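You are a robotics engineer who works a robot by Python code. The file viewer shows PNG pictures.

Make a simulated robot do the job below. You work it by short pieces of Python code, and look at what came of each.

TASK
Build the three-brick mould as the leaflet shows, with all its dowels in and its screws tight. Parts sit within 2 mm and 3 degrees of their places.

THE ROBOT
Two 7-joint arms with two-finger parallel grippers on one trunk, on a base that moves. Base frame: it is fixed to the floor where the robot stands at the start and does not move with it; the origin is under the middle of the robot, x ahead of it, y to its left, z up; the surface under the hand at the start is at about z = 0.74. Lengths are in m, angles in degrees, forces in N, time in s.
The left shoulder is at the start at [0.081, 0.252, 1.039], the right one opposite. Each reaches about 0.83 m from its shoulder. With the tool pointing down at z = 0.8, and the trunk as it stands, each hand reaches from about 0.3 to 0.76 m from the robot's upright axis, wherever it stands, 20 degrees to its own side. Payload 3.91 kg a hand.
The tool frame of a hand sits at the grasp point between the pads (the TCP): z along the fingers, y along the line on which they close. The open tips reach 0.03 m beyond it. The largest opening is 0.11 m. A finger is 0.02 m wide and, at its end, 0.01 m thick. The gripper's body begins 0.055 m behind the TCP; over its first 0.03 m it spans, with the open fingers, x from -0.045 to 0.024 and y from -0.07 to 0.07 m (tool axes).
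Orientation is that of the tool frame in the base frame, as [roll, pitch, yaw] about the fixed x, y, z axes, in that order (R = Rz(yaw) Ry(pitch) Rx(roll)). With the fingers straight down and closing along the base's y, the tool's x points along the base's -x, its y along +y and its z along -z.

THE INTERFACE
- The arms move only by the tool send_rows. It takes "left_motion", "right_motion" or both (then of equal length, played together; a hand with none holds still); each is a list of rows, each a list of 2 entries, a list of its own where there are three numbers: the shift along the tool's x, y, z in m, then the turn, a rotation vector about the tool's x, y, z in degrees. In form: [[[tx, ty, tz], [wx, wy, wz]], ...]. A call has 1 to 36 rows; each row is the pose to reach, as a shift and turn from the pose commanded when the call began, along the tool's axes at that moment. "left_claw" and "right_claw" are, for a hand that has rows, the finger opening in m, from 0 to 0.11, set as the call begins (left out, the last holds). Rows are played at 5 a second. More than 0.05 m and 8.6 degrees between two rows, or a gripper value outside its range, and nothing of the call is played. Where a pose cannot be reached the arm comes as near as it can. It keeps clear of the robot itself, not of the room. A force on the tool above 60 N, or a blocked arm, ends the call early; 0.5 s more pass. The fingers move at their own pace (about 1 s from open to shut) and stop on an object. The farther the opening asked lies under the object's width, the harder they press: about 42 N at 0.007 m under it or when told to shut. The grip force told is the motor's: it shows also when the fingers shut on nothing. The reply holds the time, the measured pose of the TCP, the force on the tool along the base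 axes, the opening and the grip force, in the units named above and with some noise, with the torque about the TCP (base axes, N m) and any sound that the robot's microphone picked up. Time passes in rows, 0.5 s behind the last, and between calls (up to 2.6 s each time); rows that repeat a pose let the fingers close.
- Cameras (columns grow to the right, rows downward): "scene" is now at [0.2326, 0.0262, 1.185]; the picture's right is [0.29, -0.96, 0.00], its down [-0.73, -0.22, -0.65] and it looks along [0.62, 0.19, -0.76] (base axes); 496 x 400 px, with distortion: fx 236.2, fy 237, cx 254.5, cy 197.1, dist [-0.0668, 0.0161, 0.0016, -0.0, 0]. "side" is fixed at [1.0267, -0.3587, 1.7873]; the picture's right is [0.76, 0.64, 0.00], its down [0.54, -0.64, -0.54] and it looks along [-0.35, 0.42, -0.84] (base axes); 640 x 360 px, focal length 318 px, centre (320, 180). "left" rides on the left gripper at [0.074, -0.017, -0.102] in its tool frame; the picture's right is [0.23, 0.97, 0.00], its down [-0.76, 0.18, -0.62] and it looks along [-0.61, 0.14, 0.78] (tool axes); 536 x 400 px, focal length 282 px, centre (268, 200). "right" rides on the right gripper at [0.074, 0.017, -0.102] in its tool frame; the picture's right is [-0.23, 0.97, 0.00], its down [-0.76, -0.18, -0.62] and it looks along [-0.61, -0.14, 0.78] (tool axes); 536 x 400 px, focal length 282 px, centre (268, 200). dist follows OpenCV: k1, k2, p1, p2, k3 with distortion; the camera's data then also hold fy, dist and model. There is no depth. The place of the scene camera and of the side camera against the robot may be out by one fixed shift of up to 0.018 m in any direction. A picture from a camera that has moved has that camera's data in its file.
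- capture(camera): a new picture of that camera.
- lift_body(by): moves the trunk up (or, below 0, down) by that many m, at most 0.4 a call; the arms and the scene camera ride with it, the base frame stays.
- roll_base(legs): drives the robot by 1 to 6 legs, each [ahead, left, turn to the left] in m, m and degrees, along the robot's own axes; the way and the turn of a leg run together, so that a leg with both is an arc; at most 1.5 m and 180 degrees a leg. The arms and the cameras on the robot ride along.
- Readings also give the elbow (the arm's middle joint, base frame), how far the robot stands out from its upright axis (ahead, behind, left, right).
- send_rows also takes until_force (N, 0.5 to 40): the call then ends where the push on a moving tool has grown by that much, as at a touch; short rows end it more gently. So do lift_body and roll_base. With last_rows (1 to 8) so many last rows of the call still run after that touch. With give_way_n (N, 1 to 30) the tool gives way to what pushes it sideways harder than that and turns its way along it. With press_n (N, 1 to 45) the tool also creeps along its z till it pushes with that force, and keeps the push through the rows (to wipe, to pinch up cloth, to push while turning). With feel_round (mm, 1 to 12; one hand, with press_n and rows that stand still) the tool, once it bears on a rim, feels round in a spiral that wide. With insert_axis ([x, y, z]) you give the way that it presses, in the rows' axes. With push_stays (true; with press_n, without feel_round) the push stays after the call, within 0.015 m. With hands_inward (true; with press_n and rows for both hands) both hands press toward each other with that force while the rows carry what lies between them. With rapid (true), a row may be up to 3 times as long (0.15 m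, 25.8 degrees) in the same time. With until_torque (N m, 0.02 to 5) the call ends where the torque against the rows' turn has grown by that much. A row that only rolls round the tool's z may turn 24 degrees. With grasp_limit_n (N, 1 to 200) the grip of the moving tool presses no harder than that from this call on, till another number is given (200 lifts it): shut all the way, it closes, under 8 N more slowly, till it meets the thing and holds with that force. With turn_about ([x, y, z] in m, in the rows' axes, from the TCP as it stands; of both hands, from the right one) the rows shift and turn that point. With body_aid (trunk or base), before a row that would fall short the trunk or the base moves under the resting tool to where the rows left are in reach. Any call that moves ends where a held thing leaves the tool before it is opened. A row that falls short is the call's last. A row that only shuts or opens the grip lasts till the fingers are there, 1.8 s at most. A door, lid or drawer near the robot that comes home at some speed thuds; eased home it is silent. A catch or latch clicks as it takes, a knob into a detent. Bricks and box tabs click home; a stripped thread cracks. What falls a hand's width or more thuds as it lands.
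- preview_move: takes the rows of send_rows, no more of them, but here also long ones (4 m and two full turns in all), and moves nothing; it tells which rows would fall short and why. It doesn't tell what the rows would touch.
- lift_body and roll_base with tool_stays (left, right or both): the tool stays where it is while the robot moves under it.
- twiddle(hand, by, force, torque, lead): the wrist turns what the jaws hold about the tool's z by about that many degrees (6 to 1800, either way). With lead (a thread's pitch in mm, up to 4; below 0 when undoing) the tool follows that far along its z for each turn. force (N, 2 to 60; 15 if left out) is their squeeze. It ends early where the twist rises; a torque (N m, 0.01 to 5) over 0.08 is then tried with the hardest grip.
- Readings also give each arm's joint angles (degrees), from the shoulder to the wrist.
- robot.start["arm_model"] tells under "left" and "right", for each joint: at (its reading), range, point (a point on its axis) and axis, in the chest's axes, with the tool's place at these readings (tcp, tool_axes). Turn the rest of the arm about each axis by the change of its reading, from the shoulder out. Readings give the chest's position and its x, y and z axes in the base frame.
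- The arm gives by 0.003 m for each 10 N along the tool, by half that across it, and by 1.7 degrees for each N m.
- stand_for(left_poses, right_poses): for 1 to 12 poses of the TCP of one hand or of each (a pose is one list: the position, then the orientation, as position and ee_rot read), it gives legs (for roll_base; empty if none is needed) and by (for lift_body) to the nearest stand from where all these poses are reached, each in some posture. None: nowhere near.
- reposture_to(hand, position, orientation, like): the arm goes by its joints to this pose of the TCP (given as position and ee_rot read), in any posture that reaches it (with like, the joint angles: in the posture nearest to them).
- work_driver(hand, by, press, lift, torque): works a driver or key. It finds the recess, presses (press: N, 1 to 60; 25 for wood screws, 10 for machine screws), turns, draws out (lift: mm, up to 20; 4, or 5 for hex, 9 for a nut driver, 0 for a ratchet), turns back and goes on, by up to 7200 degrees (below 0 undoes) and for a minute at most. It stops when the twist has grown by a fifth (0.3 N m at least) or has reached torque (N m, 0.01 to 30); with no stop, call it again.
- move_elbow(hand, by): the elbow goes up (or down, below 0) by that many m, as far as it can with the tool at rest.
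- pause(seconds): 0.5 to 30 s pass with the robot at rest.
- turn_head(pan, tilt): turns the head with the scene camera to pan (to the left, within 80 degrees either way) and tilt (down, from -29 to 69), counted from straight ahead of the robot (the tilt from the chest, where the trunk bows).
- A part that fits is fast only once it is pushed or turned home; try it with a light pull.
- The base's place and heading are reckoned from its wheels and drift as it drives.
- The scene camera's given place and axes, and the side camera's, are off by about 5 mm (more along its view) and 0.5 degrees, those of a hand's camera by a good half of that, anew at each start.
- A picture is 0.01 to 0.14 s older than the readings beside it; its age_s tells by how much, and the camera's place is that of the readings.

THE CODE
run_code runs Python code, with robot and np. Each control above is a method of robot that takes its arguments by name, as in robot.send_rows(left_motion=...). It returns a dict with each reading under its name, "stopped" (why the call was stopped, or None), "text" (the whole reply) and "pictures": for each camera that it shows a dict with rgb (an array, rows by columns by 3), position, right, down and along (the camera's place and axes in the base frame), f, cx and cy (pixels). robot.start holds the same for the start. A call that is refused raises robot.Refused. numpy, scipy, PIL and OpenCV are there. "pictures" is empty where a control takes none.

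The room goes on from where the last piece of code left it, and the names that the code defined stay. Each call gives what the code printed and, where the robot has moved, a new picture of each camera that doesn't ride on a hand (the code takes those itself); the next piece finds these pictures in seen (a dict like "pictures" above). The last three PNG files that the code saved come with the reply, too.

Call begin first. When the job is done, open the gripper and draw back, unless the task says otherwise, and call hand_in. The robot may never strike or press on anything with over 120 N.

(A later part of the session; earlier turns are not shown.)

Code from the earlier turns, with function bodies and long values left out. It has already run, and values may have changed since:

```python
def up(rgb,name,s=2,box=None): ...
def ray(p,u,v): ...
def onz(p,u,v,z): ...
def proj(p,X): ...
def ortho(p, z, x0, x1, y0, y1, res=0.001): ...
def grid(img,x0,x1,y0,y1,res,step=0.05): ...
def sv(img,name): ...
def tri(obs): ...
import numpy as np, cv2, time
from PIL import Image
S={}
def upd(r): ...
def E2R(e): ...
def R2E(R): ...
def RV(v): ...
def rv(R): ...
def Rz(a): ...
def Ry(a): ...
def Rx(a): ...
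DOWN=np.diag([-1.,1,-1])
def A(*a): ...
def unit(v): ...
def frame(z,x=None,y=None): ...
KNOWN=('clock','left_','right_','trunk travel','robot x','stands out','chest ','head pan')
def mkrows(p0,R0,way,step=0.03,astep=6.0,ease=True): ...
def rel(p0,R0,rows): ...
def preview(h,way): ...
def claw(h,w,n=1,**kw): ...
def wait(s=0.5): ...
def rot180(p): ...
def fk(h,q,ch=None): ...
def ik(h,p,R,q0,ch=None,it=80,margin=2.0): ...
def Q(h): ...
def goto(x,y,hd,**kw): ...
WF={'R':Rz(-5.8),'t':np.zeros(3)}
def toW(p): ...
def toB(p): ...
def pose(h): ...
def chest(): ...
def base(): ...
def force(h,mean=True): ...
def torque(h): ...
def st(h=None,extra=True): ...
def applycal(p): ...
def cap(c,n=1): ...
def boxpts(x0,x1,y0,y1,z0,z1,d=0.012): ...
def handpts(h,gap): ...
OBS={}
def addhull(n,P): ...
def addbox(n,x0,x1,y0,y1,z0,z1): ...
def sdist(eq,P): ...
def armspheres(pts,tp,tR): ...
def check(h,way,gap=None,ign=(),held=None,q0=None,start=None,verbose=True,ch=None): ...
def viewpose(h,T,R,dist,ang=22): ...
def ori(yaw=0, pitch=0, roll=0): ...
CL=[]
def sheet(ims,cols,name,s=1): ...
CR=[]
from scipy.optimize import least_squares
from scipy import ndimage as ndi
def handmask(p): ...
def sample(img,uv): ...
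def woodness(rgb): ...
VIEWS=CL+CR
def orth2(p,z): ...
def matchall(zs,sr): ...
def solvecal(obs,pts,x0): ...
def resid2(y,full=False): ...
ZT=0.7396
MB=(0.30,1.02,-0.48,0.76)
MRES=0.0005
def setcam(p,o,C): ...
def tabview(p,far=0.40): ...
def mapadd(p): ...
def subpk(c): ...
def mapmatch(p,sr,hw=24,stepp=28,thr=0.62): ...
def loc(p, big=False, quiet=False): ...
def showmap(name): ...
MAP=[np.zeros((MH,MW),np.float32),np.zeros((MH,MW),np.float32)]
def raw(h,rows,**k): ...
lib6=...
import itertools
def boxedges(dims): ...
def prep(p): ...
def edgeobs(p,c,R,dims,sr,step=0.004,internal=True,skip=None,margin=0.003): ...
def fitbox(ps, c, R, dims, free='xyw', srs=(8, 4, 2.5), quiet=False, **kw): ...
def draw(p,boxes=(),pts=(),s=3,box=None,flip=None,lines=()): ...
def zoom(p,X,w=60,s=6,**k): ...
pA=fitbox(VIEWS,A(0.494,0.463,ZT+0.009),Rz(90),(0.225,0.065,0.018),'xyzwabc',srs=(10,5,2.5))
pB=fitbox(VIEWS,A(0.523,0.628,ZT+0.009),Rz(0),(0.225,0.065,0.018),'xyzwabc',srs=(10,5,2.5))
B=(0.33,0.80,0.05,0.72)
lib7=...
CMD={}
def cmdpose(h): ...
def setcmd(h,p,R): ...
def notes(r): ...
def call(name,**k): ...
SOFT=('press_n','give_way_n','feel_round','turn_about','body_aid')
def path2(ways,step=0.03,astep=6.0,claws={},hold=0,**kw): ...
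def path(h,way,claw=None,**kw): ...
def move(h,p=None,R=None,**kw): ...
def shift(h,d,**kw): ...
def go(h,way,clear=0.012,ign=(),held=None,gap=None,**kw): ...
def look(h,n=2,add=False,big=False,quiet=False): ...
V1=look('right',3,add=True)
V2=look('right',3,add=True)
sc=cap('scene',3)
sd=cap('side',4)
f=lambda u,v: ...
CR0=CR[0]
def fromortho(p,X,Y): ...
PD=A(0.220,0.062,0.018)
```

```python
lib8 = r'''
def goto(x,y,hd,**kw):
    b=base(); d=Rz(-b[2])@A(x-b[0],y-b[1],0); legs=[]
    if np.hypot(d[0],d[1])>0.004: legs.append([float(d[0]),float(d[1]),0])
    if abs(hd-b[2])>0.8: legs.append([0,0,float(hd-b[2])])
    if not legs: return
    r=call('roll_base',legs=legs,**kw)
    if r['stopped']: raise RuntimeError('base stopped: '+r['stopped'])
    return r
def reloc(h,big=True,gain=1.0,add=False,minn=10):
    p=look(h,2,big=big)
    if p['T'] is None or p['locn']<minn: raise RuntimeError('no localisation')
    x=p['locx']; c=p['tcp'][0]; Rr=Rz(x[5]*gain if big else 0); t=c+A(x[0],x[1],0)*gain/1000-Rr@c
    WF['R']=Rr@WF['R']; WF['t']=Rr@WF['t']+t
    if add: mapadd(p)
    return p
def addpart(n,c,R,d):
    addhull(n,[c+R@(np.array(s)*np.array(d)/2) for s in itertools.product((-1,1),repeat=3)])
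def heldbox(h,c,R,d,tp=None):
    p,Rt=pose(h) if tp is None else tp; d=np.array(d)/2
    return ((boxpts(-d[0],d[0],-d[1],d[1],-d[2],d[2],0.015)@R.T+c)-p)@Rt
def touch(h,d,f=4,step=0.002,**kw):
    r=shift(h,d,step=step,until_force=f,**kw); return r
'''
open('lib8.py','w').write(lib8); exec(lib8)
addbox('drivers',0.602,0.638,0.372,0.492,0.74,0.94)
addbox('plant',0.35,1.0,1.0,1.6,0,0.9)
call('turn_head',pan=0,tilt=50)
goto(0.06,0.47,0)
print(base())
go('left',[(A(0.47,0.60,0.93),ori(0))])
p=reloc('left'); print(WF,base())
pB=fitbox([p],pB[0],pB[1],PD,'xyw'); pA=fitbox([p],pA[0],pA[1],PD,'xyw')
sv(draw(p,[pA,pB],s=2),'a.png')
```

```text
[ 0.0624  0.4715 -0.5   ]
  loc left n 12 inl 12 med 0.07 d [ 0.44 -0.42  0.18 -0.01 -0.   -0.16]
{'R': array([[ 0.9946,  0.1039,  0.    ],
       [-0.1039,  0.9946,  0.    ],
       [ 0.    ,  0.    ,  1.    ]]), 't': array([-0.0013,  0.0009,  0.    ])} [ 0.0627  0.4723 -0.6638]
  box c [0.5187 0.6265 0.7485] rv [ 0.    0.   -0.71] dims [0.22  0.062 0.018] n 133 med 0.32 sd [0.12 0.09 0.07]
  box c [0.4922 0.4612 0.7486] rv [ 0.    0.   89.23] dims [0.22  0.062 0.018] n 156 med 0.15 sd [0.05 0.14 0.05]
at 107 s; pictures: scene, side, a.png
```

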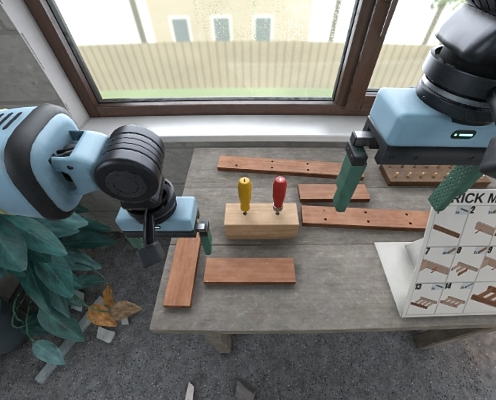

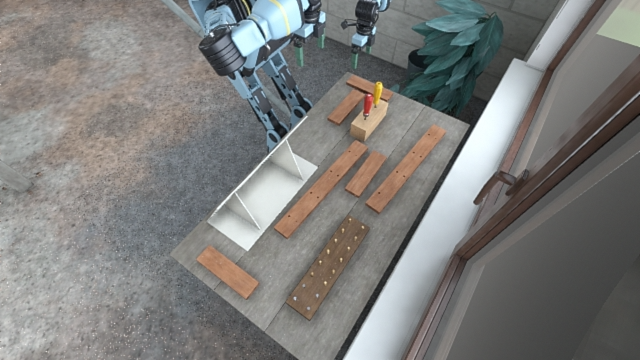

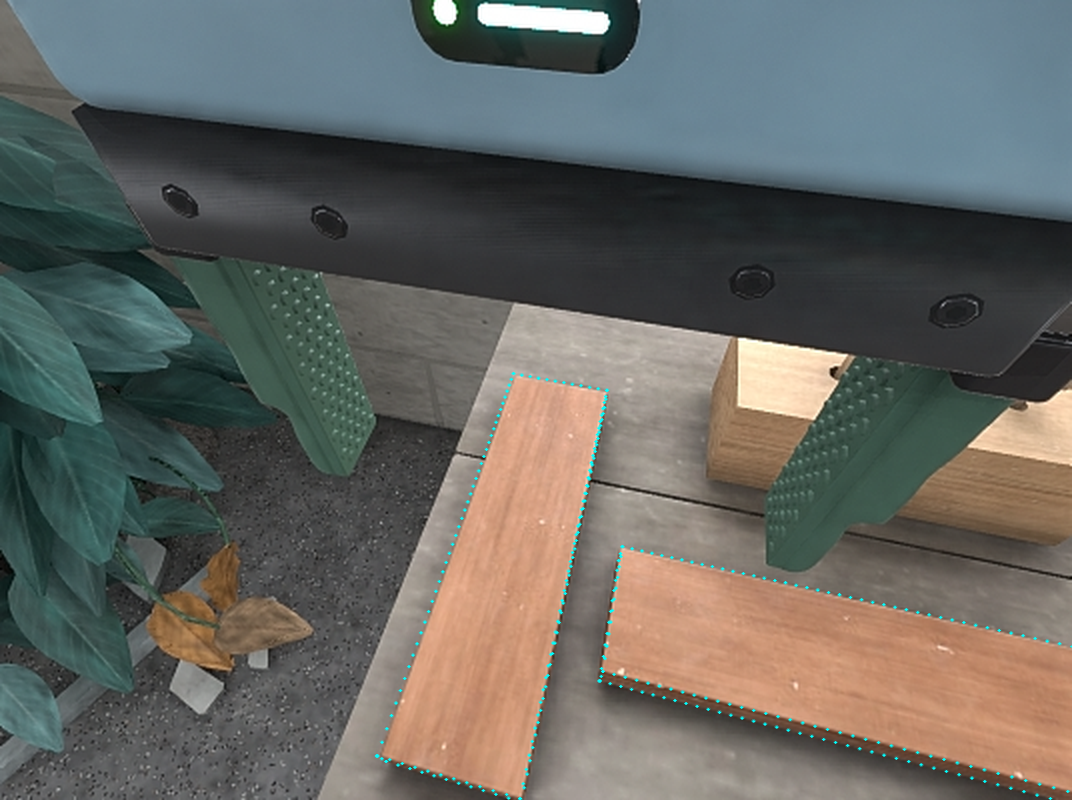

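```python
for n in('pA','pB'): OBS.pop(n,None)
addpart('pA',*pA)
ZG=ZT+0.0335
c=pB[0]; Rg=ori(rv(pB[1])[2])
go('left',[(A(c[0],c[1],0.83),Rg)],claw=0.073)
p=look('left'); sv(draw(p,[pA,pB],s=2),'a.png')
check('left',[(A(c[0],c[1],ZG),Rg)])
r=move('left',A(c[0],c[1],ZG),Rg,step=0.005,until_force=5); st('left')
if not r['stopped']:
    claw('left',0.0,2); st('left')
    sv(draw(cap('left'),s=2),'b.png')
```

```text
loc left n 6 inl 5 med 0.05 d [-0.84 -0.02  0.13 -0.   -0.   -0.01]
  check left ikfail 0 q [ 100.   34. -107.  100.   73.  -69.   71.] [('table/fing', 0.003), ('pA/fing', 0.009), ('block/body', 0.023), ('block/arm', 0.038)]
left p [0.518  0.6273 0.774 ] z [-0.002  0.004 -1.   ] y [0.013 1.    0.003] F [-0.5  0.1  1.2] T [ 0.01 -0.    0.  ] gap 0.0731 gf 0.1
    q [100.7, 34.1, -106.9, 100.7, 73.3, -68.8, 71.3] elbow [0.405 0.885 1.083]
left p [0.5195 0.6261 0.7746] z [-0.002 -0.003 -1.   ] y [ 0.013  1.    -0.003] F [0.1 0.1 0.3] T [-0.02 -0.21  0.07] gap 0.0619 gf 41.7
    q [100.6, 34.4, -106.7, 100.7, 73.4, -68.5, 71.0] elbow [0.403 0.888 1.083]
at 112 s; pictures: scene, side, a.png, b.png
```

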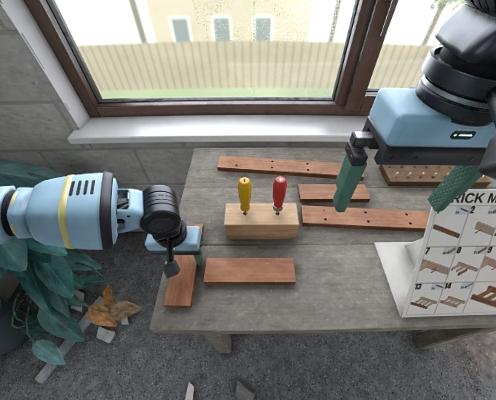

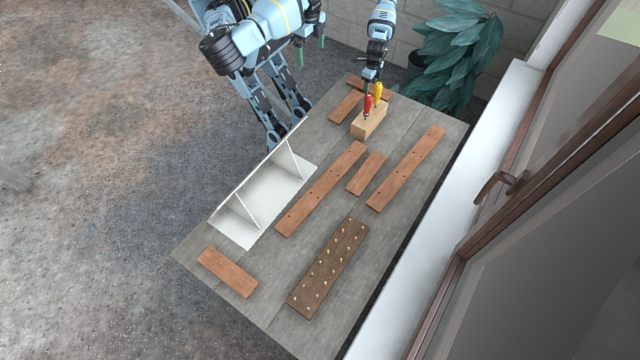

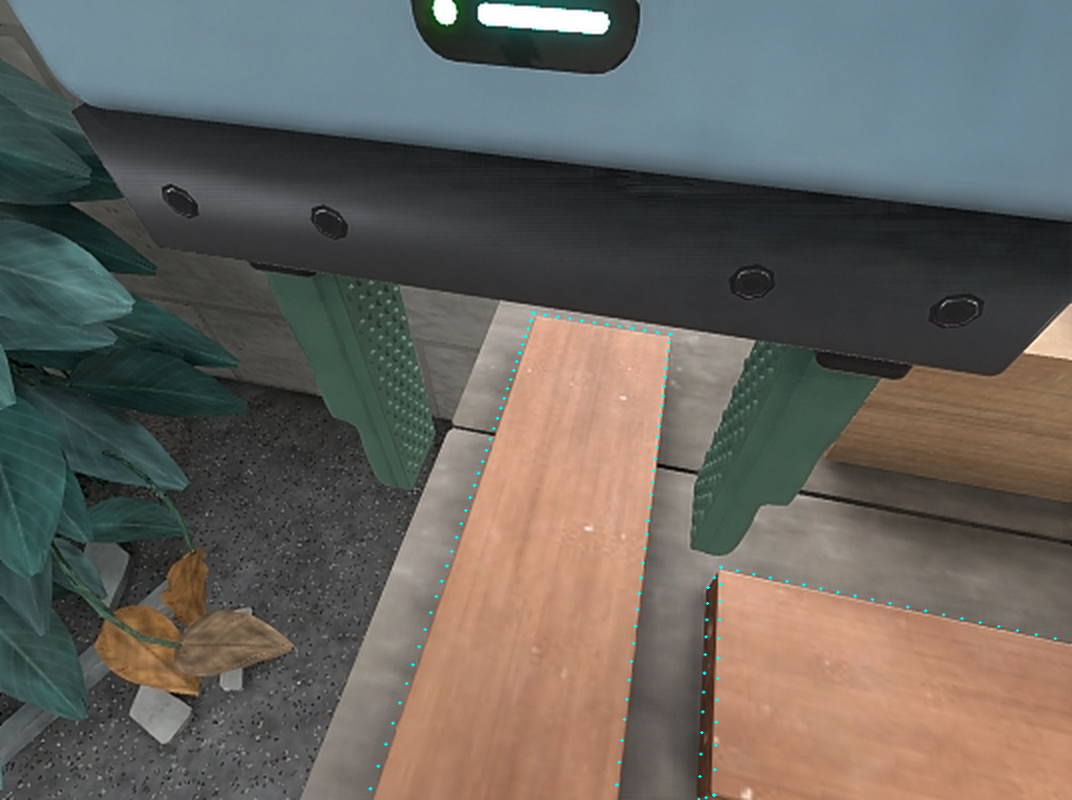

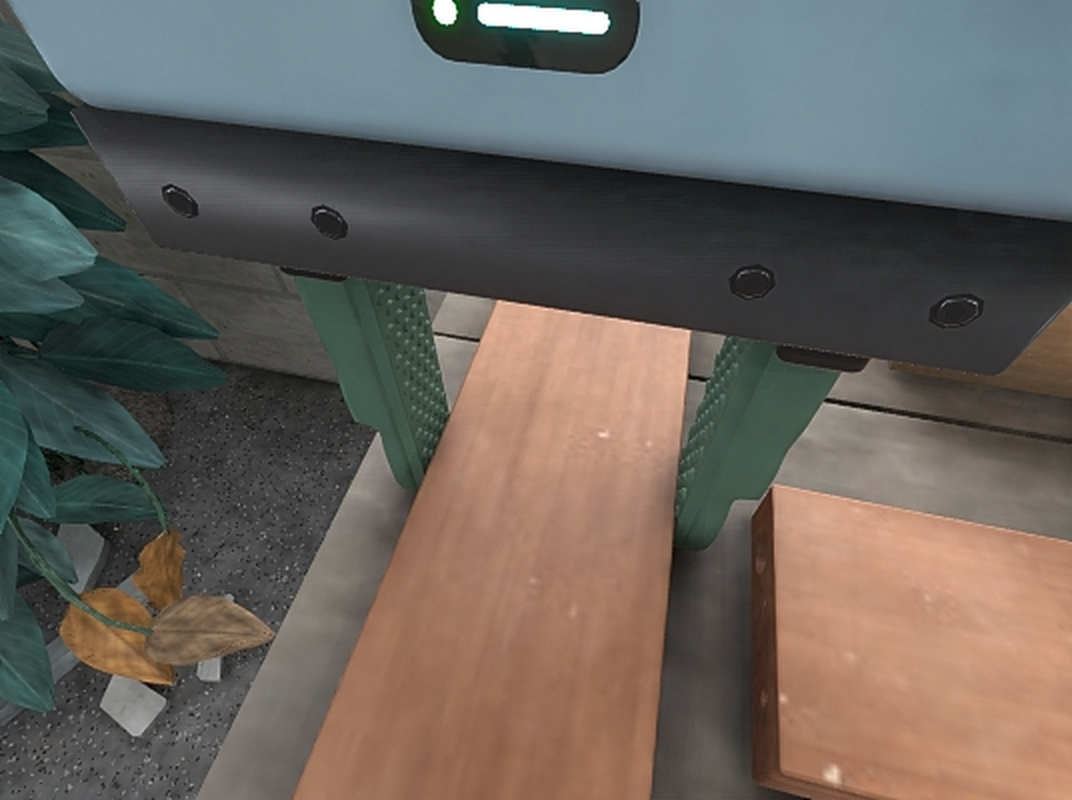

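```python
HB=heldbox('left',*pB)
tp=pose('left'); relB=(tp[1].T@(pB[0]-tp[0]),tp[1].T@pB[1])
shift('left',[0,0,0.05],step=0.01,hold=3); st('left')
p=cap('left',2); tp=p['tcp']
b=fitbox([p],tp[0]+tp[1]@relB[0],tp[1]@relB[1],PD,'xyzvw')
sv(draw(p,[b],s=2),'a.png')
S0=A(0.401,0.565,ZT+0.009)
Rs=ori(-90.6)
go('left',[(A(0.42,0.60,0.825),ori(-45)),(A(S0[0],S0[1],0.825),Rs)],held=HB,step=0.02,astep=5); st('left')
p=look('left'); sv(draw(p,[pA],s=2),'b.png')
```

```text
left p [0.5185 0.6275 0.8237] z [-0.002 -0.003 -1.   ] y [ 0.013  1.    -0.003] F [-0.1  0.2 -1.3] T [ 0.01 -0.    0.02] gap 0.0619 gf 42.5
    q [106.2, 36.3, -105.0, 105.9, 77.8, -72.7, 72.1] elbow [0.406 0.895 1.109]
  box c [0.5274 0.6249 0.7967] rv [ 0.    0.43 -0.44] dims [0.22  0.062 0.018] n 37 med 0.12 sd [25.    0.21  0.6   0.5   0.11]
left p [0.4009 0.5644 0.8261] z [ 0.003 -0.002 -1.   ] y [ 1.    -0.01   0.003] F [ 0.7  0.3 -2.3] T [0.02 0.01 0.02] gap 0.0619 gf 42.6
    q [110.4, 27.4, -114.7, 124.1, 71.1, -70.4, 10.9] elbow [0.429 0.852 1.128]
  loc left n 19 inl 15 med 0.06 d [-1.32 -1.28  0.05 -0.    0.02  0.03]
at 118 s; pictures: scene, side, a.png, b.png
```

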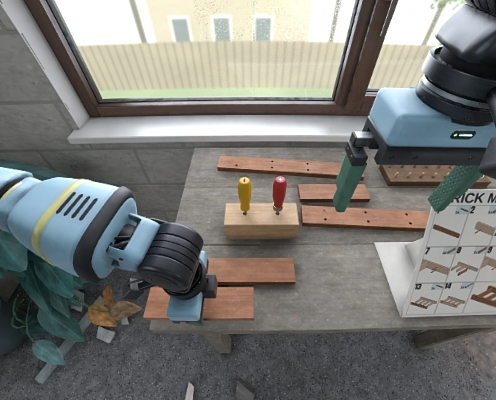

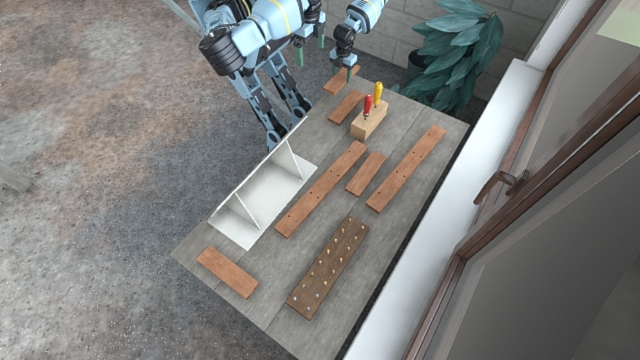

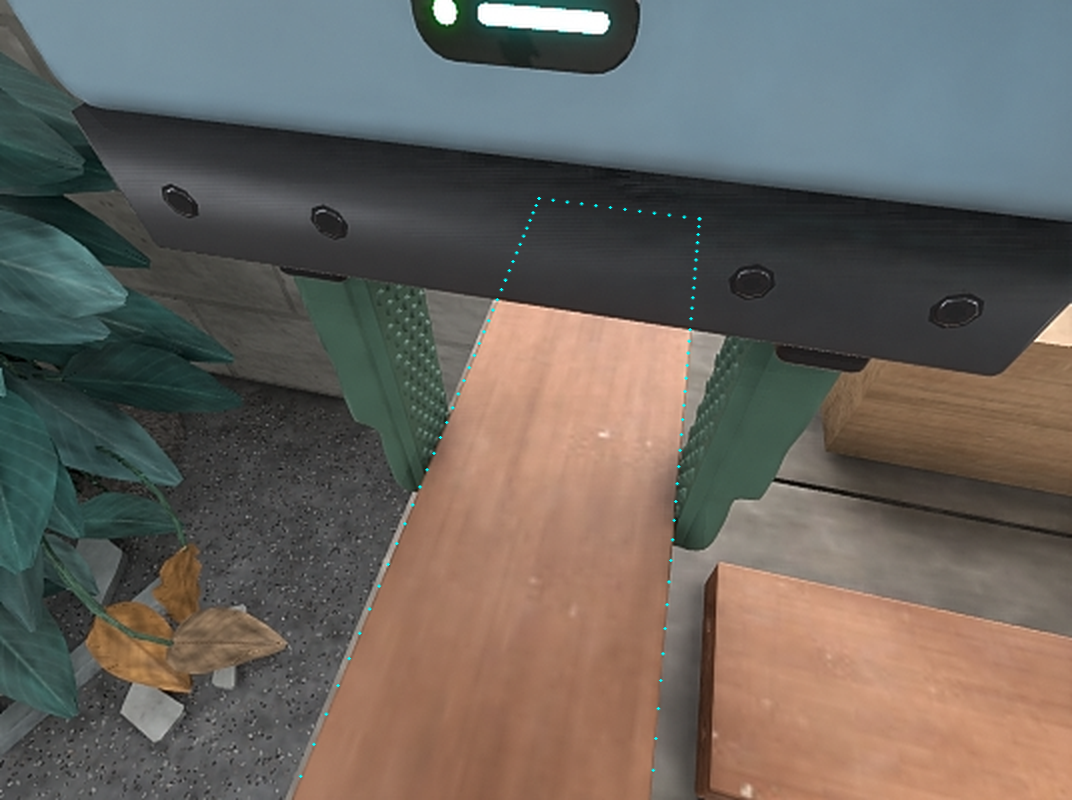

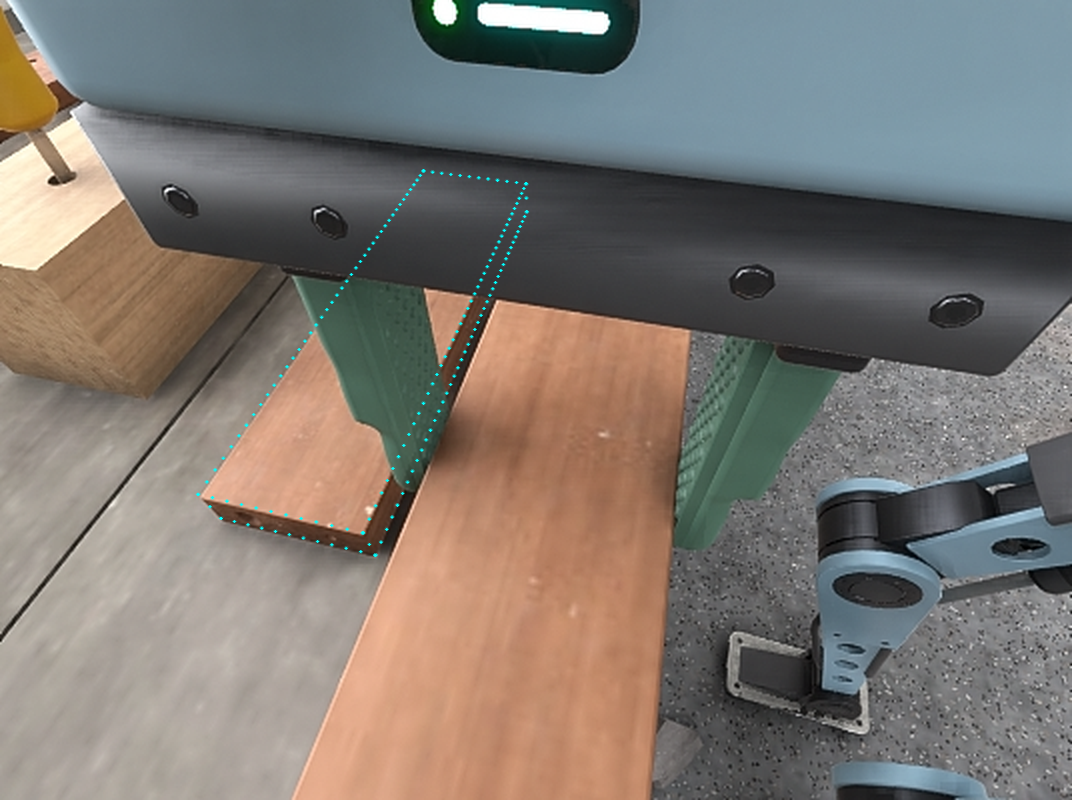

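```python
def setdown(h,z,openw,lift=0.06,f=4):
    p,R=cmdpose(h)
    if p[2]>z+0.012: move(h,A(p[0],p[1],z+0.008),R,step=0.01)
    r=move(h,A(p[0],p[1],z-0.004),R,step=0.002,until_force=f); st(h,False)
    if not r['stopped']: raise RuntimeError('no touch')
    claw(h,openw,2); shift(h,[0,0,lift],step=0.015)
def pickflat(h,c,Rg,openw=0.08,lift=0.05,zg=None,above=0.83):
    zg=ZG if zg is None else zg
    move(h,A(c[0],c[1],zg+0.025),Rg,step=0.012,claw=openw)
    r=move(h,A(c[0],c[1],zg),Rg,step=0.005,until_force=5)
    if r['stopped']: st(h); raise RuntimeError('touched')
    claw(h,0.0,2); st(h,False)
    if abs(S[h+'_finger_gap']-0.0615)>0.003: raise RuntimeError('gap')
    tp=pose(h); shift(h,[0,0,lift],step=0.01,hold=3); st(h,False); return tp
setdown('left',ZG,0.074,0.10)
go('left',[(A(0.47,0.50,0.875),ori(-90))]); p=look('left',add=True)
pB=fitbox([p],S0,Rz(-90.6),PD,'xyw'); pA=fitbox([p],*pA,'xyw')
sv(draw(p,[pA,pB],s=2),'a.png')
addpart('pB',*pB); OBS.pop('pA')
c=pA[0]; Rg=ori(rv(pA[1])[2]-180)
go('left',[(A(c[0],c[1],0.83),Rg)]); check('left',[(A(c[0],c[1],ZG),Rg)],gap=0.076)
```

```text
>> stopped in row 6 (left hand): the force on the tool changed by as much as was asked; the commanded pose now lies on the row's line, as far along as the tool got
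  stopped: stopped in row 6 (left hand): the force on the tool changed by as much as was asked; the commanded pose now lies on the row's line, as far along as the tool got
left p [0.4022 0.564  0.7742] z [-0.002  0.002 -1.   ] y [ 1.    -0.008 -0.002] F [-0.1  1.  -0.4] T [-0.14  0.05 -0.01] gap 0.0619 gf 41.5
STOPPED: stopped in row 6 (left hand): the force on the tool changed by as much as was asked; the commanded pose now lies on the row's line, as far along as the tool got
  loc left n 48 inl 46 med 0.06 d [ 0.24 -1.66 -0.43  0.07 -0.01 -0.01]
  box c [0.4012 0.5645 0.7486] rv [ -0.    -0.   -90.18] dims [0.22  0.062 0.018] n 74 med 0.25 sd [0.15 0.17 0.15]
  box c [0.4917 0.4604 0.7486] rv [ 0.    0.   89.43] dims [0.22  0.062 0.018] n 70 med 0.10 sd [ 0.28 25.    0.06]
  check left ikfail 0 q [ 103.    8. -112.   89.   79.  -67.   -4.] [('table/fing', 0.003), ('pB/fing', 0.01), ('block/body', 0.022), ('drivers/body', 0.038)]
at 127 s; pictures: scene, side, a.png
```

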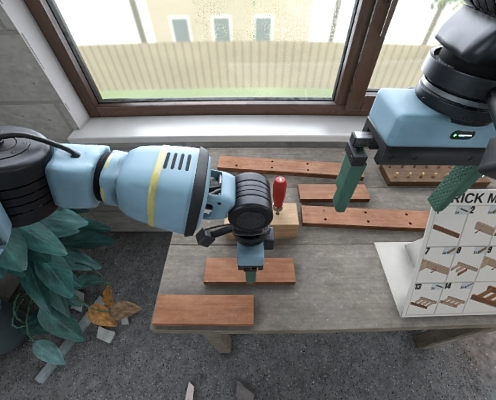

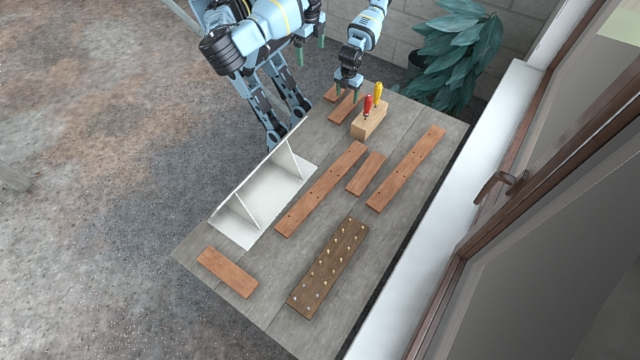

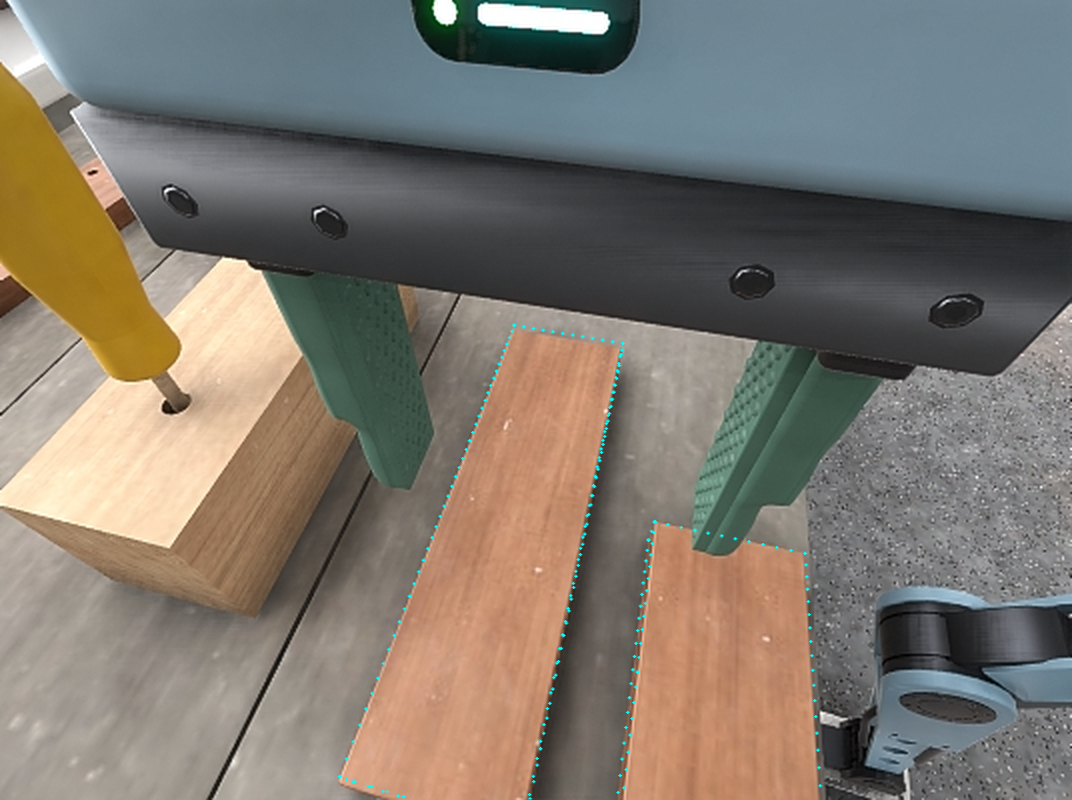

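```python
tp=pickflat('left',c,Rg,0.076)
HB=heldbox('left',*pA,tp=tp)
SA=A(0.715,0.622,ZT+0.009)
go('left',[(A(0.47,0.62,0.83),ori(-100)),(A(0.47,0.625,0.83),ori(-180.5)),(A(SA[0],SA[1],0.83),ori(-180.5))],held=HB,step=0.02,astep=5); st('left')
setdown('left',ZG,0.08,0.06)
go('left',[(A(0.55,0.64,0.90),ori(-180)),(A(0.50,0.62,0.88),ori(-90)),(A(0.47,0.60,0.86),ori(0))],claw=0.11); p1=look('left',add=True)
go('left',[(A(0.49,0.45,0.86),ori(0))]); p2=look('left',add=True)
go('left',[(A(0.47,0.28,0.86),ori(0))]); p3=look('left',add=True)
pA=fitbox([p1],SA,Rz(-0.5),PD,'xyw'); addpart('pA',*pA)
showmap('a.png')
```

```text
left p [0.491  0.46   0.7731] z [ 0.002 -0.004 -1.   ] y [ 1.    -0.013  0.002] F [-0.1  0.2  0.2] T [ 0.11 -0.07 -0.05] gap 0.0615 gf 41.8
left p [0.4914 0.4606 0.8243] z [ 0.003 -0.004 -1.   ] y [ 1.    -0.013  0.003] F [-0.2  0.1 -1.2] T [ 0.03 -0.01  0.01] gap 0.0615 gf 42.1
left p [0.7147 0.621  0.8295] z [-0.    -0.003 -1.   ] y [-0.01  -1.     0.003] F [ 1.3 -0.2 -0.9] T [ 0.01 -0.   -0.03] gap 0.0615 gf 41.9
    q [107.7, 10.0, -108.4, 42.0, 100.3, -72.0, -148.5] elbow [0.452 0.754 1.11 ]
  >> stopped in row 7 (left hand): the force on the tool changed by as much as was asked; the commanded pose now lies on the row's line, as far along as the tool got
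  stopped: stopped in row 7 (left hand): the force on the tool changed by as much as was asked; the commanded pose now lies on the row's line, as far along as the tool got
left p [0.7146 0.6221 0.7745] z [-0.004 -0.002 -1.   ] y [-0.01  -1.     0.002] F [ 0.2 -0.1 -0.7] T [-0.04  0.13 -0.01] gap 0.0615 gf 42.2
STOPPED: stopped in row 7 (left hand): the force on the tool changed by as much as was asked; the commanded pose now lies on the row's line, as far along as the tool got
  check left ikfail 0 q [ 115.   34. -111.  117.   81.  -71.   85.] [('block/fing', 0.022), ('drivers/body', 0.056), ('drivers/arm', 0.057), ('drivers/fing', 0.061)]
left hand would fall short: row 5 (row 5: joint 7 at its end (1 is at the shoulder); short by 0.007 m and 103.0 degrees; another posture of the arm reaches the last pose; with body_aid the robot looks for a place from which the rows are in reach)
Traceback (most recent call last):
  File "code24", line 7, in <module>
    go('left',[(A(0.55,0.64,0.90),ori(-180)),(A(0.50,0.62,0.88),ori(-90)),(A(0.47,0.60,0.86),ori(0))],claw=0.11); p1=look('left',add=True)
    ~~^^^^^^^^^^^^^^^^^^^^^^^^^^^^^^^^^^^^^^^^^^^^^^^^^^^^^^^^^^^^^^^^^^^^^^^^^^^^^^^^^^^^^^^^^^^^^^^^^^^^^^^^^^
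RuntimeError: path not clear
at 146 s; pictures: scene, side
```

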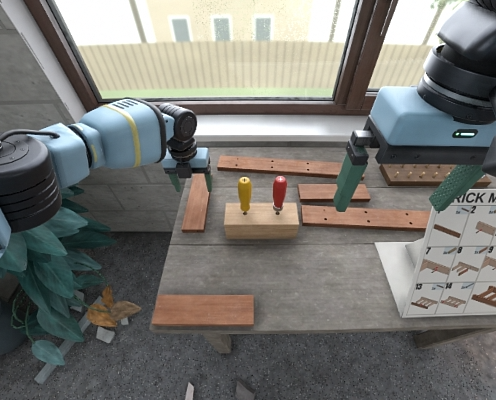

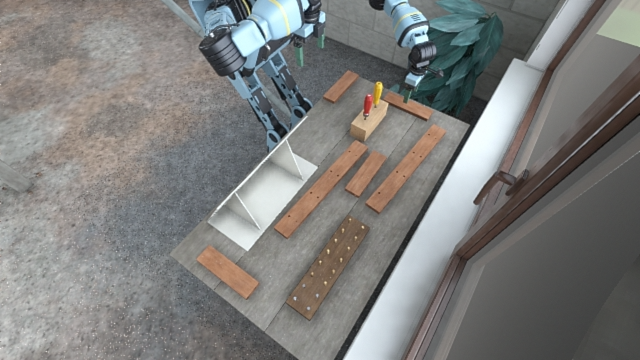

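```python
lib9 = r'''
def rel(p0,R0,rows):
    out=[];pv=np.zeros(3)
    for p,R in rows:
        w=rv(R0.T@R); a=np.linalg.norm(w)
        if a>1e-6:
            w2=w*(a-360)/a
            if np.linalg.norm(w2-pv)<np.linalg.norm(w-pv): w=w2
        pv=w; out.append([(R0.T@(p-p0)).round(6).tolist(),w.round(4).tolist()])
    return out
def notes(r):
    for l in r['text'].split('\n'):
        if l.strip() and not l.startswith(KNOWN) and 'joints allow' not in l and not (r['stopped'] and l.strip() in r['stopped']): print('  >>',l)
def path2(ways,step=0.03,astep=6.0,claws={},hold=0,**kw):
    P0={h:cmdpose(h) for h in ways}
    rows={h:[] for h in ways}; cur=dict(P0)
    for i in range(len(list(ways.values())[0])):
        n=max(len(mkrows(*cur[h],[w[i]],step,astep)) for h,w in ways.items())
        for h,w in ways.items():
            pp,RR=cur[h]; p=pp if w[i][0] is None else np.array(w[i][0],float); R=RR if w[i][1] is None else w[i][1]; ww=rv(RR.T@R)
            rows[h]+=[(pp+(p-pp)*k/n,RR@RV(ww*k/n)) for k in range(1,n+1)]; cur[h]=(p,R)
    for h in rows: rows[h]+=[rows[h][-1]]*hold
    first=True; N=len(list(rows.values())[0]); i=0
    while i<N:
        j=min(N,i+36)
        for h in rows:
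            for m in range(i+1,j):
                if np.linalg.norm(rv(P0[h][1].T@rows[h][m][1]))>150: j=m; break
        k={h+'_motion':rel(*P0[h],rows[h][i:j]) for h in rows}
        if first: k.update({h+'_claw':w for h,w in claws.items() if w is not None})
        r=call('send_rows',**k,**kw); first=False
        for h in rows: P0[h]=rows[h][j-1]; setcmd(h,*P0[h])
        if r['stopped'] or any(s in kw for s in SOFT):
            for h in rows: CMD[h]=None
        if r['stopped']: print('  stopped:',r['stopped'].replace('; the commanded pose now lies on the row\'s line, as far along as the tool got','')); return r
        i=j
    for h in rows:
        if CMD.get(h) is not None:
            p,R=pose(h); pc,Rc=cmdpose(h); e=np.linalg.norm(p-pc); a=np.linalg.norm(rv(R@Rc.T)); F=np.linalg.norm(force(h))
            if e>0.004+F*0.0003 or a>2.5: print('  !!',h,'off its aim by',((p-pc)*1000).round(1),round(a,1),'F',force(h).round(1))
            elif F<2.5 and np.linalg.norm(torque(h))<0.1 and len(rows[h])>2: setcmd(h,pc+0.25*(p-pc),RV(0.25*rv(R@Rc.T))@Rc)
    return r
def st(h=None,extra=True):
    for k in ([h] if h else ['left','right']):
        p,R=pose(k)
        print(k,'p',p,'z',R[:,2].round(3),'y',R[:,1].round(3),'F',force(k).round(1),'T',torque(k).round(2),'gap',S[k+'_finger_gap'],'gf',S[k+'_grip_force'])
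        if extra: print('    q',S[k+'_joint angles'],'elbow',toW(S[k+'_elbow']).round(3))
'''
open('lib9.py','w').write(lib9); exec(lib9)
go('left',[(A(0.55,0.64,0.90),ori(-180)),(A(0.50,0.62,0.88),ori(-90))],claw=0.11); p0=look('left',add=True)
go('left',[(A(0.47,0.60,0.86),ori(0))]); p1=look('left',add=True)
go('left',[(A(0.49,0.45,0.86),ori(0))]); p2=look('left',add=True)
go('left',[(A(0.47,0.28,0.86),ori(0))]); p3=look('left',add=True)
pA=fitbox([p1],SA,Rz(-0.5),PD,'xyw'); addpart('pA',*pA)
showmap('a.png'); st()
```

```text
loc left n 67 inl 63 med 0.08 d [ 0.32 -0.87 -0.34 -0.01  0.08  0.07]
  loc left n 108 inl 97 med 0.06 d [-1.16  0.02  0.53  0.03 -0.09  0.07]
  loc left n 156 inl 144 med 0.05 d [-0.25  0.21 -1.56  0.02 -0.06  0.06]
  check left ikfail 0 q [ 109.  -21. -105.   63.   91.  -76.   86.] [('drivers/arm', 0.053), ('drivers/body', 0.069), ('pB/fing', 0.071), ('leaflet/body', 0.083)]
left hand would fall short: row 1 (row 1: the arm would meet the robot's body; short by 0.03 m and 0.0 degrees; no clear posture reaches the last pose from here; it does with the base -0.071 m ahead and -0.071 to the left; it does with the tool turned by [-15.0, -2.0, 0.0] degrees about the base axes; with body_aid the robot looks for a place from which the rows are in reach)
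Traceback (most recent call last):
  File "code25", line 54, in <module>
    go('left',[(A(0.47,0.28,0.86),ori(0))]); p3=look('left',add=True)
    ~~^^^^^^^^^^^^^^^^^^^^^^^^^^^^^^^^^^^^^
RuntimeError: path not clear
at 155 s; pictures: scene, side
```

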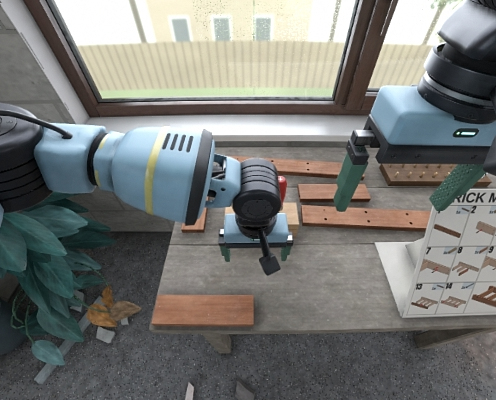

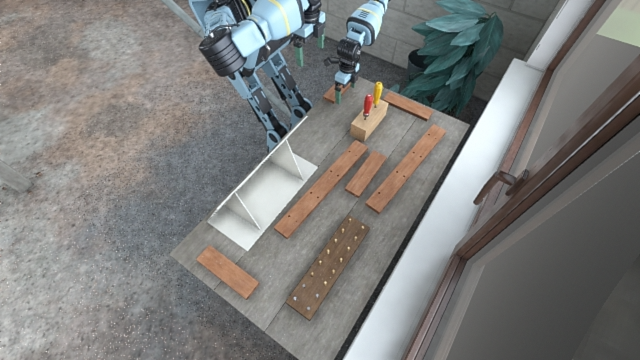

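```python
pA=fitbox([p1],SA,Rz(-0.5),PD,'xyw'); addpart('pA',*pA)
go('left',[(A(0.46,0.58,1.0),ori(0)),(A(0.42,0.66,1.10),ori(0))])
goto(0.09,0.12,0); print(base())
go('left',[(A(0.48,0.30,1.0),ori(0)),(A(0.48,0.29,0.88),ori(0))]); p3=reloc('left',add=True)
go('left',[(A(0.50,0.27,1.0),ori(-30)),(A(0.63,0.22,1.0),ori(-60))]); p4=look('left',add=True)
go('left',[(A(0.645,0.20,0.93),ori(-90,0,-20))]); p5=look('left',add=True)
st()
sheet([rot180(p4),rot180(p5)],1,'a.png',2)
```

```text
box c [0.7186 0.6207 0.7486] rv [0.   0.   0.31] dims [0.22  0.062 0.018] n 16 med 0.13 sd [0.26 1.78 0.99]
[ 0.0932  0.1167 -0.7638]
  loc left n 263 inl 256 med 0.04 d [-0.67  3.09  0.09 -0.01 -0.02  0.32]
  loc left n 86 inl 81 med 0.07 d [-1.1   1.   -0.58  0.16 -0.05 -0.1 ]
  loc left n 75 inl 74 med 0.05 d [-0.34  0.72  0.03 -0.06 -0.11 -0.2 ]
left p [0.6437 0.1999 0.9298] z [-0.001 -0.342 -0.94 ] y [ 1.    -0.003  0.   ] F [ 0.4 -0.5  0.5] T [-0.02  0.02 -0.02] gap 0.1097 gf 0.1
    q [109.4, 29.6, -92.6, 85.8, 97.9, -68.2, -36.0] elbow [0.452 0.506 1.138]
right p [ 0.4537 -0.0612  1.1216] z [ 0.003 -0.002 -1.   ] y [ 0.004  1.    -0.002] F [ 0.6 -1.   0.3] T [0.01 0.01 0.03] gap 0.11 gf 0.1
    q [132.8, 46.2, -82.4, 125.0, -67.2, 99.3, -98.7] elbow [ 0.378 -0.354  1.247]
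at 169 s; pictures: scene, side, a.png
```

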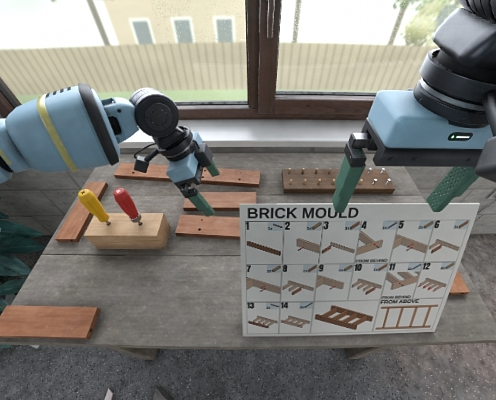

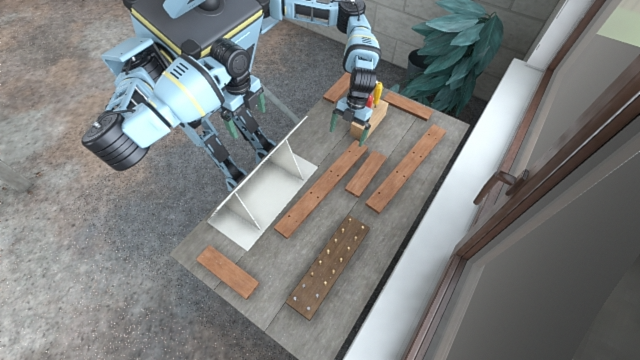

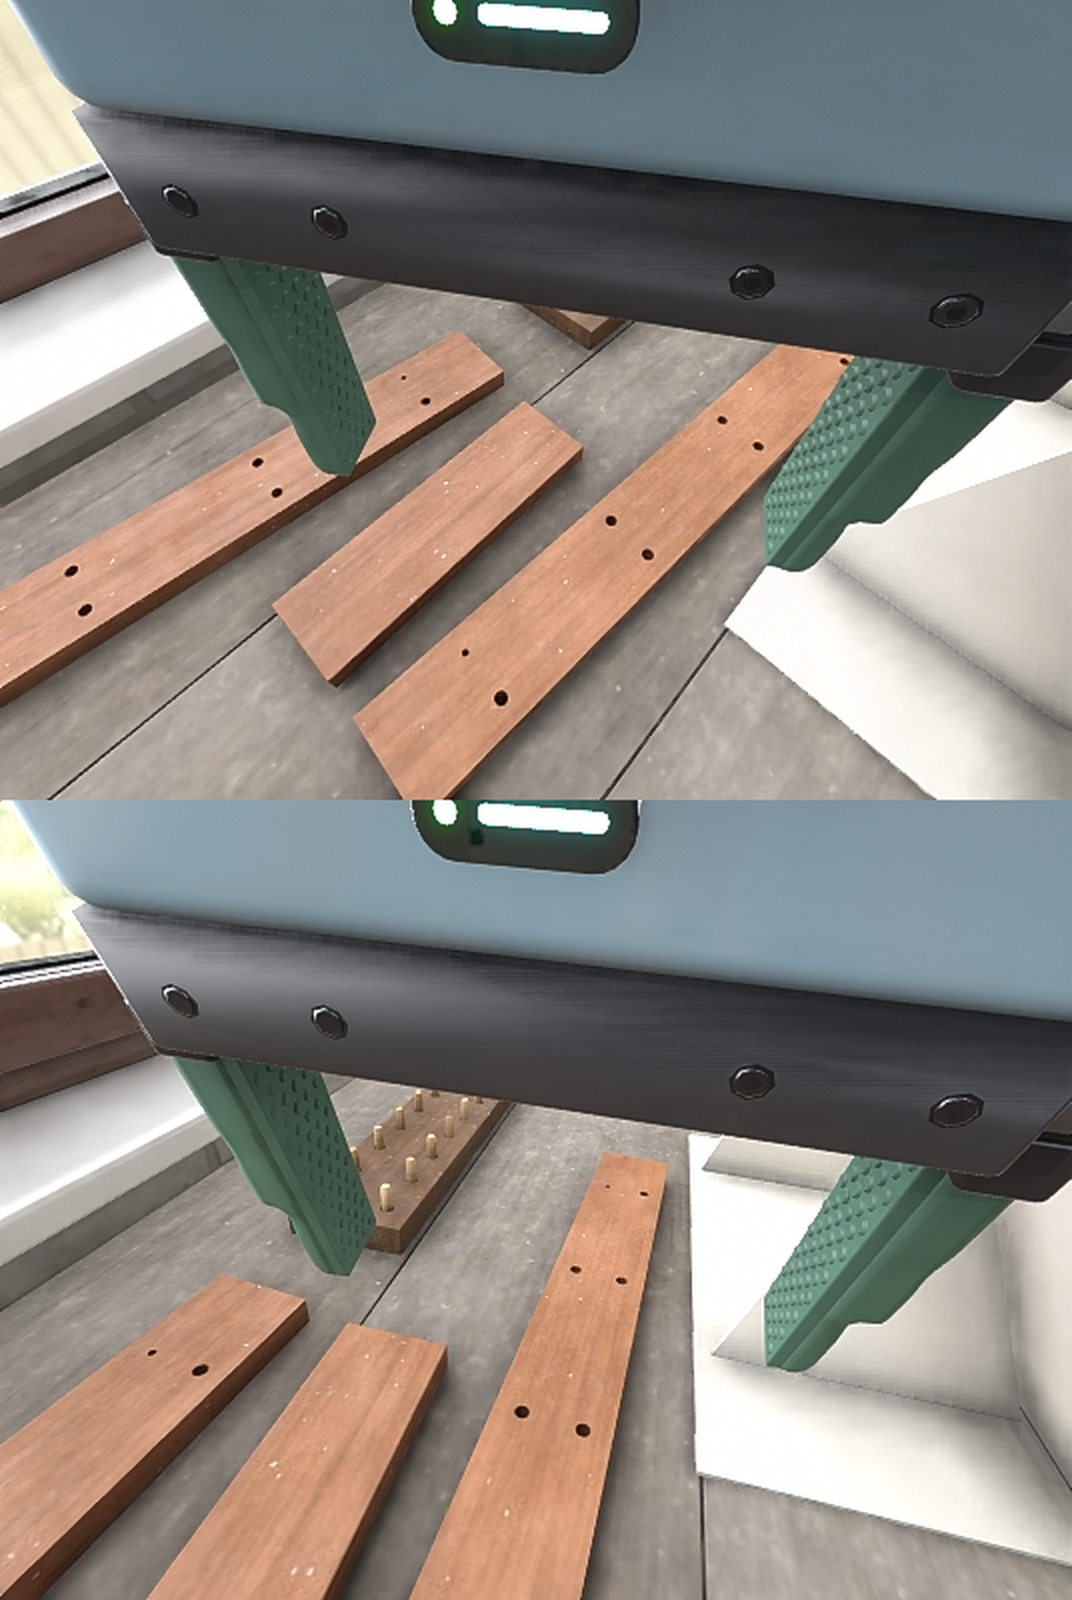

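```python
lib10 = r'''
def planepatch(p,X,U,V,half=0.012,res=0.0002):
    s=np.arange(-half,half+res/2,res); P=np.array(X)+s[:,None,None]*np.array(U)+s[None,:,None]*np.array(V)
    uv=proj(p,P.reshape(-1,3)).reshape(len(s),len(s),2).astype(np.float32)
    ok=sample(handmask(p).astype(np.float32),uv)>0.5
    return cv2.remap(p['rgb'],uv[...,0],uv[...,1],cv2.INTER_CUBIC),ok,s
def findhole(p,X,rad=0.004,U=(1,0,0),V=(0,1,0),half=0.014,dbg=None):
    # circle of about that radius, darker inside, in the plane through X
    U=np.array(U,float);V=np.array(V,float); im,ok,s=planepatch(p,X,U,V,half); res=s[1]-s[0]; n=len(s)
    g=im.astype(np.float32).mean(-1); rr=rad/res; k=int(rr+7); yy,xx=np.mgrid[-k:k+1,-k:k+1]; d=np.hypot(xx,yy)
    inn=((d<rr-1)&(d>rr*0.35)).astype(np.float32); out=((d>rr+1.5)&(d<rr+7)).astype(np.float32)
    a=cv2.filter2D(g,-1,inn/inn.sum()); b=cv2.filter2D(g,-1,out/out.sum()); sc=(b-a)/(b+5)
    sc[cv2.erode(ok.astype(np.uint8),np.ones((2*k-5,2*k-5),np.uint8))==0]=-1; sc[:k]=sc[-k:]=-1; sc[:,:k]=sc[:,-k:]=-1
    i,j=np.unravel_index(sc.argmax(),sc.shape); q=float(sc[i,j])
    if q<0.12: return None
    c=A(i,j,rr); th=np.linspace(0,2*np.pi,48,endpoint=False); D=np.c_[np.cos(th),np.sin(th)]
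    for it in range(2):
        t=np.arange(max(1,c[2]-6),c[2]+6.1,0.5); G=c[:2]+D[:,None]*t[None,:,None]; v=ndi.map_coordinates(g,[G[...,0],G[...,1]],order=1,mode='nearest')
        dv=np.maximum(np.diff(v,axis=1),0)**3; tm=(t[1:]+t[:-1])/2; e=(dv*tm).sum(1)/(dv.sum(1)+1e-9); w=np.clip(v[:,-1]-v.min(1),0,None); w=w/w.max()
        P=c[:2]+D*e[:,None]
        c=least_squares(lambda y:(np.linalg.norm(P-y[:2],axis=1)-y[2])*w,c,loss='soft_l1',f_scale=0.5).x
    if dbg is not None:
        o=cv2.resize(im,None,fx=2,fy=2); cv2.circle(o,(int((c[1]*2+.5)*16),int((c[0]*2+.5)*16)),int(c[2]*2*16),(0,255,255),1,cv2.LINE_AA,4); dbg.append(o[::-1,::-1].copy())
    return np.array(X)+U*(s[0]+c[0]*res)+V*(s[0]+c[1]*res),c[2]*res,q
'''
open('lib10.py','w').write(lib10); exec(lib10)
r1=fitbox([p4,p5,V1,V2],A(0.639,0.062,ZT+.009),Rz(85.6),(0.5,0.062,0.018),'xywa',srs=(12,6,3))
r2=fitbox([p4,p5,V1,V2],A(0.866,0.325,ZT+.009),Rz(84.1),(0.5,0.062,0.018),'xywa',srs=(12,6,3))
pC=fitbox([p4,p5,V1,V2],A(0.743,0.198,ZT+.009),Rz(89.2),PD,'xyw',srs=(12,6,3))
dbg=[]
for nm,r_ in(('r1',r1),('r2',r2)):
  for a in(0.185,0.062,-0.062,-0.185):
    for b in(0.016,-0.016):
        o=[]
        for p in(p4,p5):
            f=findhole(p,r_[0]+r_[1]@A(a,b,0.009),0.002 if abs(a)>0.1 and b<0 else 0.004,dbg=dbg)
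            if f: o.append(((r_[1].T@(f[0]-r_[0]))[:2]*1000).round(1).tolist()+[round(f[1]*2000,1)])
        print(nm,a,b,o)
sheet(dbg,7,'a.png',0.8)
f=lambda u,v:(535.5-u/2,399.5-v/2)
print('leaflet base corner',onz(p5,*f(697,672),ZT+.003),'support foot',onz(p5,*f(712,554),ZT+.003),onz(p5,*f(703,369),ZT+.003))
sc=cap('scene',3)
print('leaflet TL',tri([(sc,240,204.3),(CR0,535-466,399-113)]))
sv(draw(p5,[r1,r2,pC],s=2),'b.png')
```

```text
box c [0.639  0.0525 0.7486] rv [ 0.   0.  85.7] dims [0.5189 0.062  0.018 ] n 818 med 0.19 sd [ 0.84 11.16  0.02 22.38]
  box c [0.8648 0.3274 0.7486] rv [ 0.    0.   83.99] dims [0.5089 0.062  0.018 ] n 748 med 0.20 sd [ 1.17 11.12  0.02 22.36]
  box c [0.744  0.1978 0.7486] rv [ 0.    0.   89.47] dims [0.22  0.062 0.018] n 581 med 0.16 sd [0.04 0.12 0.04]
r1 0.185 0.016 [[193.8, 15.9, np.float64(7.5)]]
r1 0.185 -0.016 [[193.9, -16.1, np.float64(3.8)]]
r1 0.062 0.016 [[70.9, 16.0, np.float64(7.4)], [70.9, 15.9, np.float64(7.4)]]
r1 0.062 -0.016 [[70.9, -16.0, np.float64(7.3)], [70.8, -16.1, np.float64(7.5)]]
r1 -0.062 0.016 [[-52.5, 15.9, np.float64(7.2)], [-52.3, 15.8, np.float64(7.3)]]
r1 -0.062 -0.016 [[-52.5, -16.0, np.float64(7.1)], [-52.6, -16.2, np.float64(7.3)]]
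r1 -0.185 0.016 [[-175.9, 16.1, np.float64(7.0)]]
r1 -0.185 -0.016 [[-175.2, -15.6, np.float64(3.9)]]
r2 0.185 0.016 []
r2 0.185 -0.016 []
r2 0.062 0.016 [[57.6, 16.0, np.float64(7.3)]]
r2 0.062 -0.016 [[57.6, -16.0, np.float64(7.2)]]
r2 -0.062 0.016 [[-65.5, 16.0, np.float64(7.2)]]
r2 -0.062 -0.016 [[-65.4, -16.2, np.float64(7.3)]]
r2 -0.185 0.016 [[-188.7, 15.9, np.float64(7.0)], [-188.6, 15.8, np.float64(7.5)]]
r2 -0.185 -0.016 [[-188.8, -16.1, np.float64(3.5)], [-188.7, -16.3, np.float64(4.0)]]
leaflet base corner [0.5691 0.1218 0.7426] support foot [0.5573 0.0374 0.7426] [ 0.5528 -0.218   0.7426]
leaflet TL (array([0.5105, 0.1366, 1.0223]), [0.00465, 0.00465])
at 169 s; pictures: a.png, b.png
```

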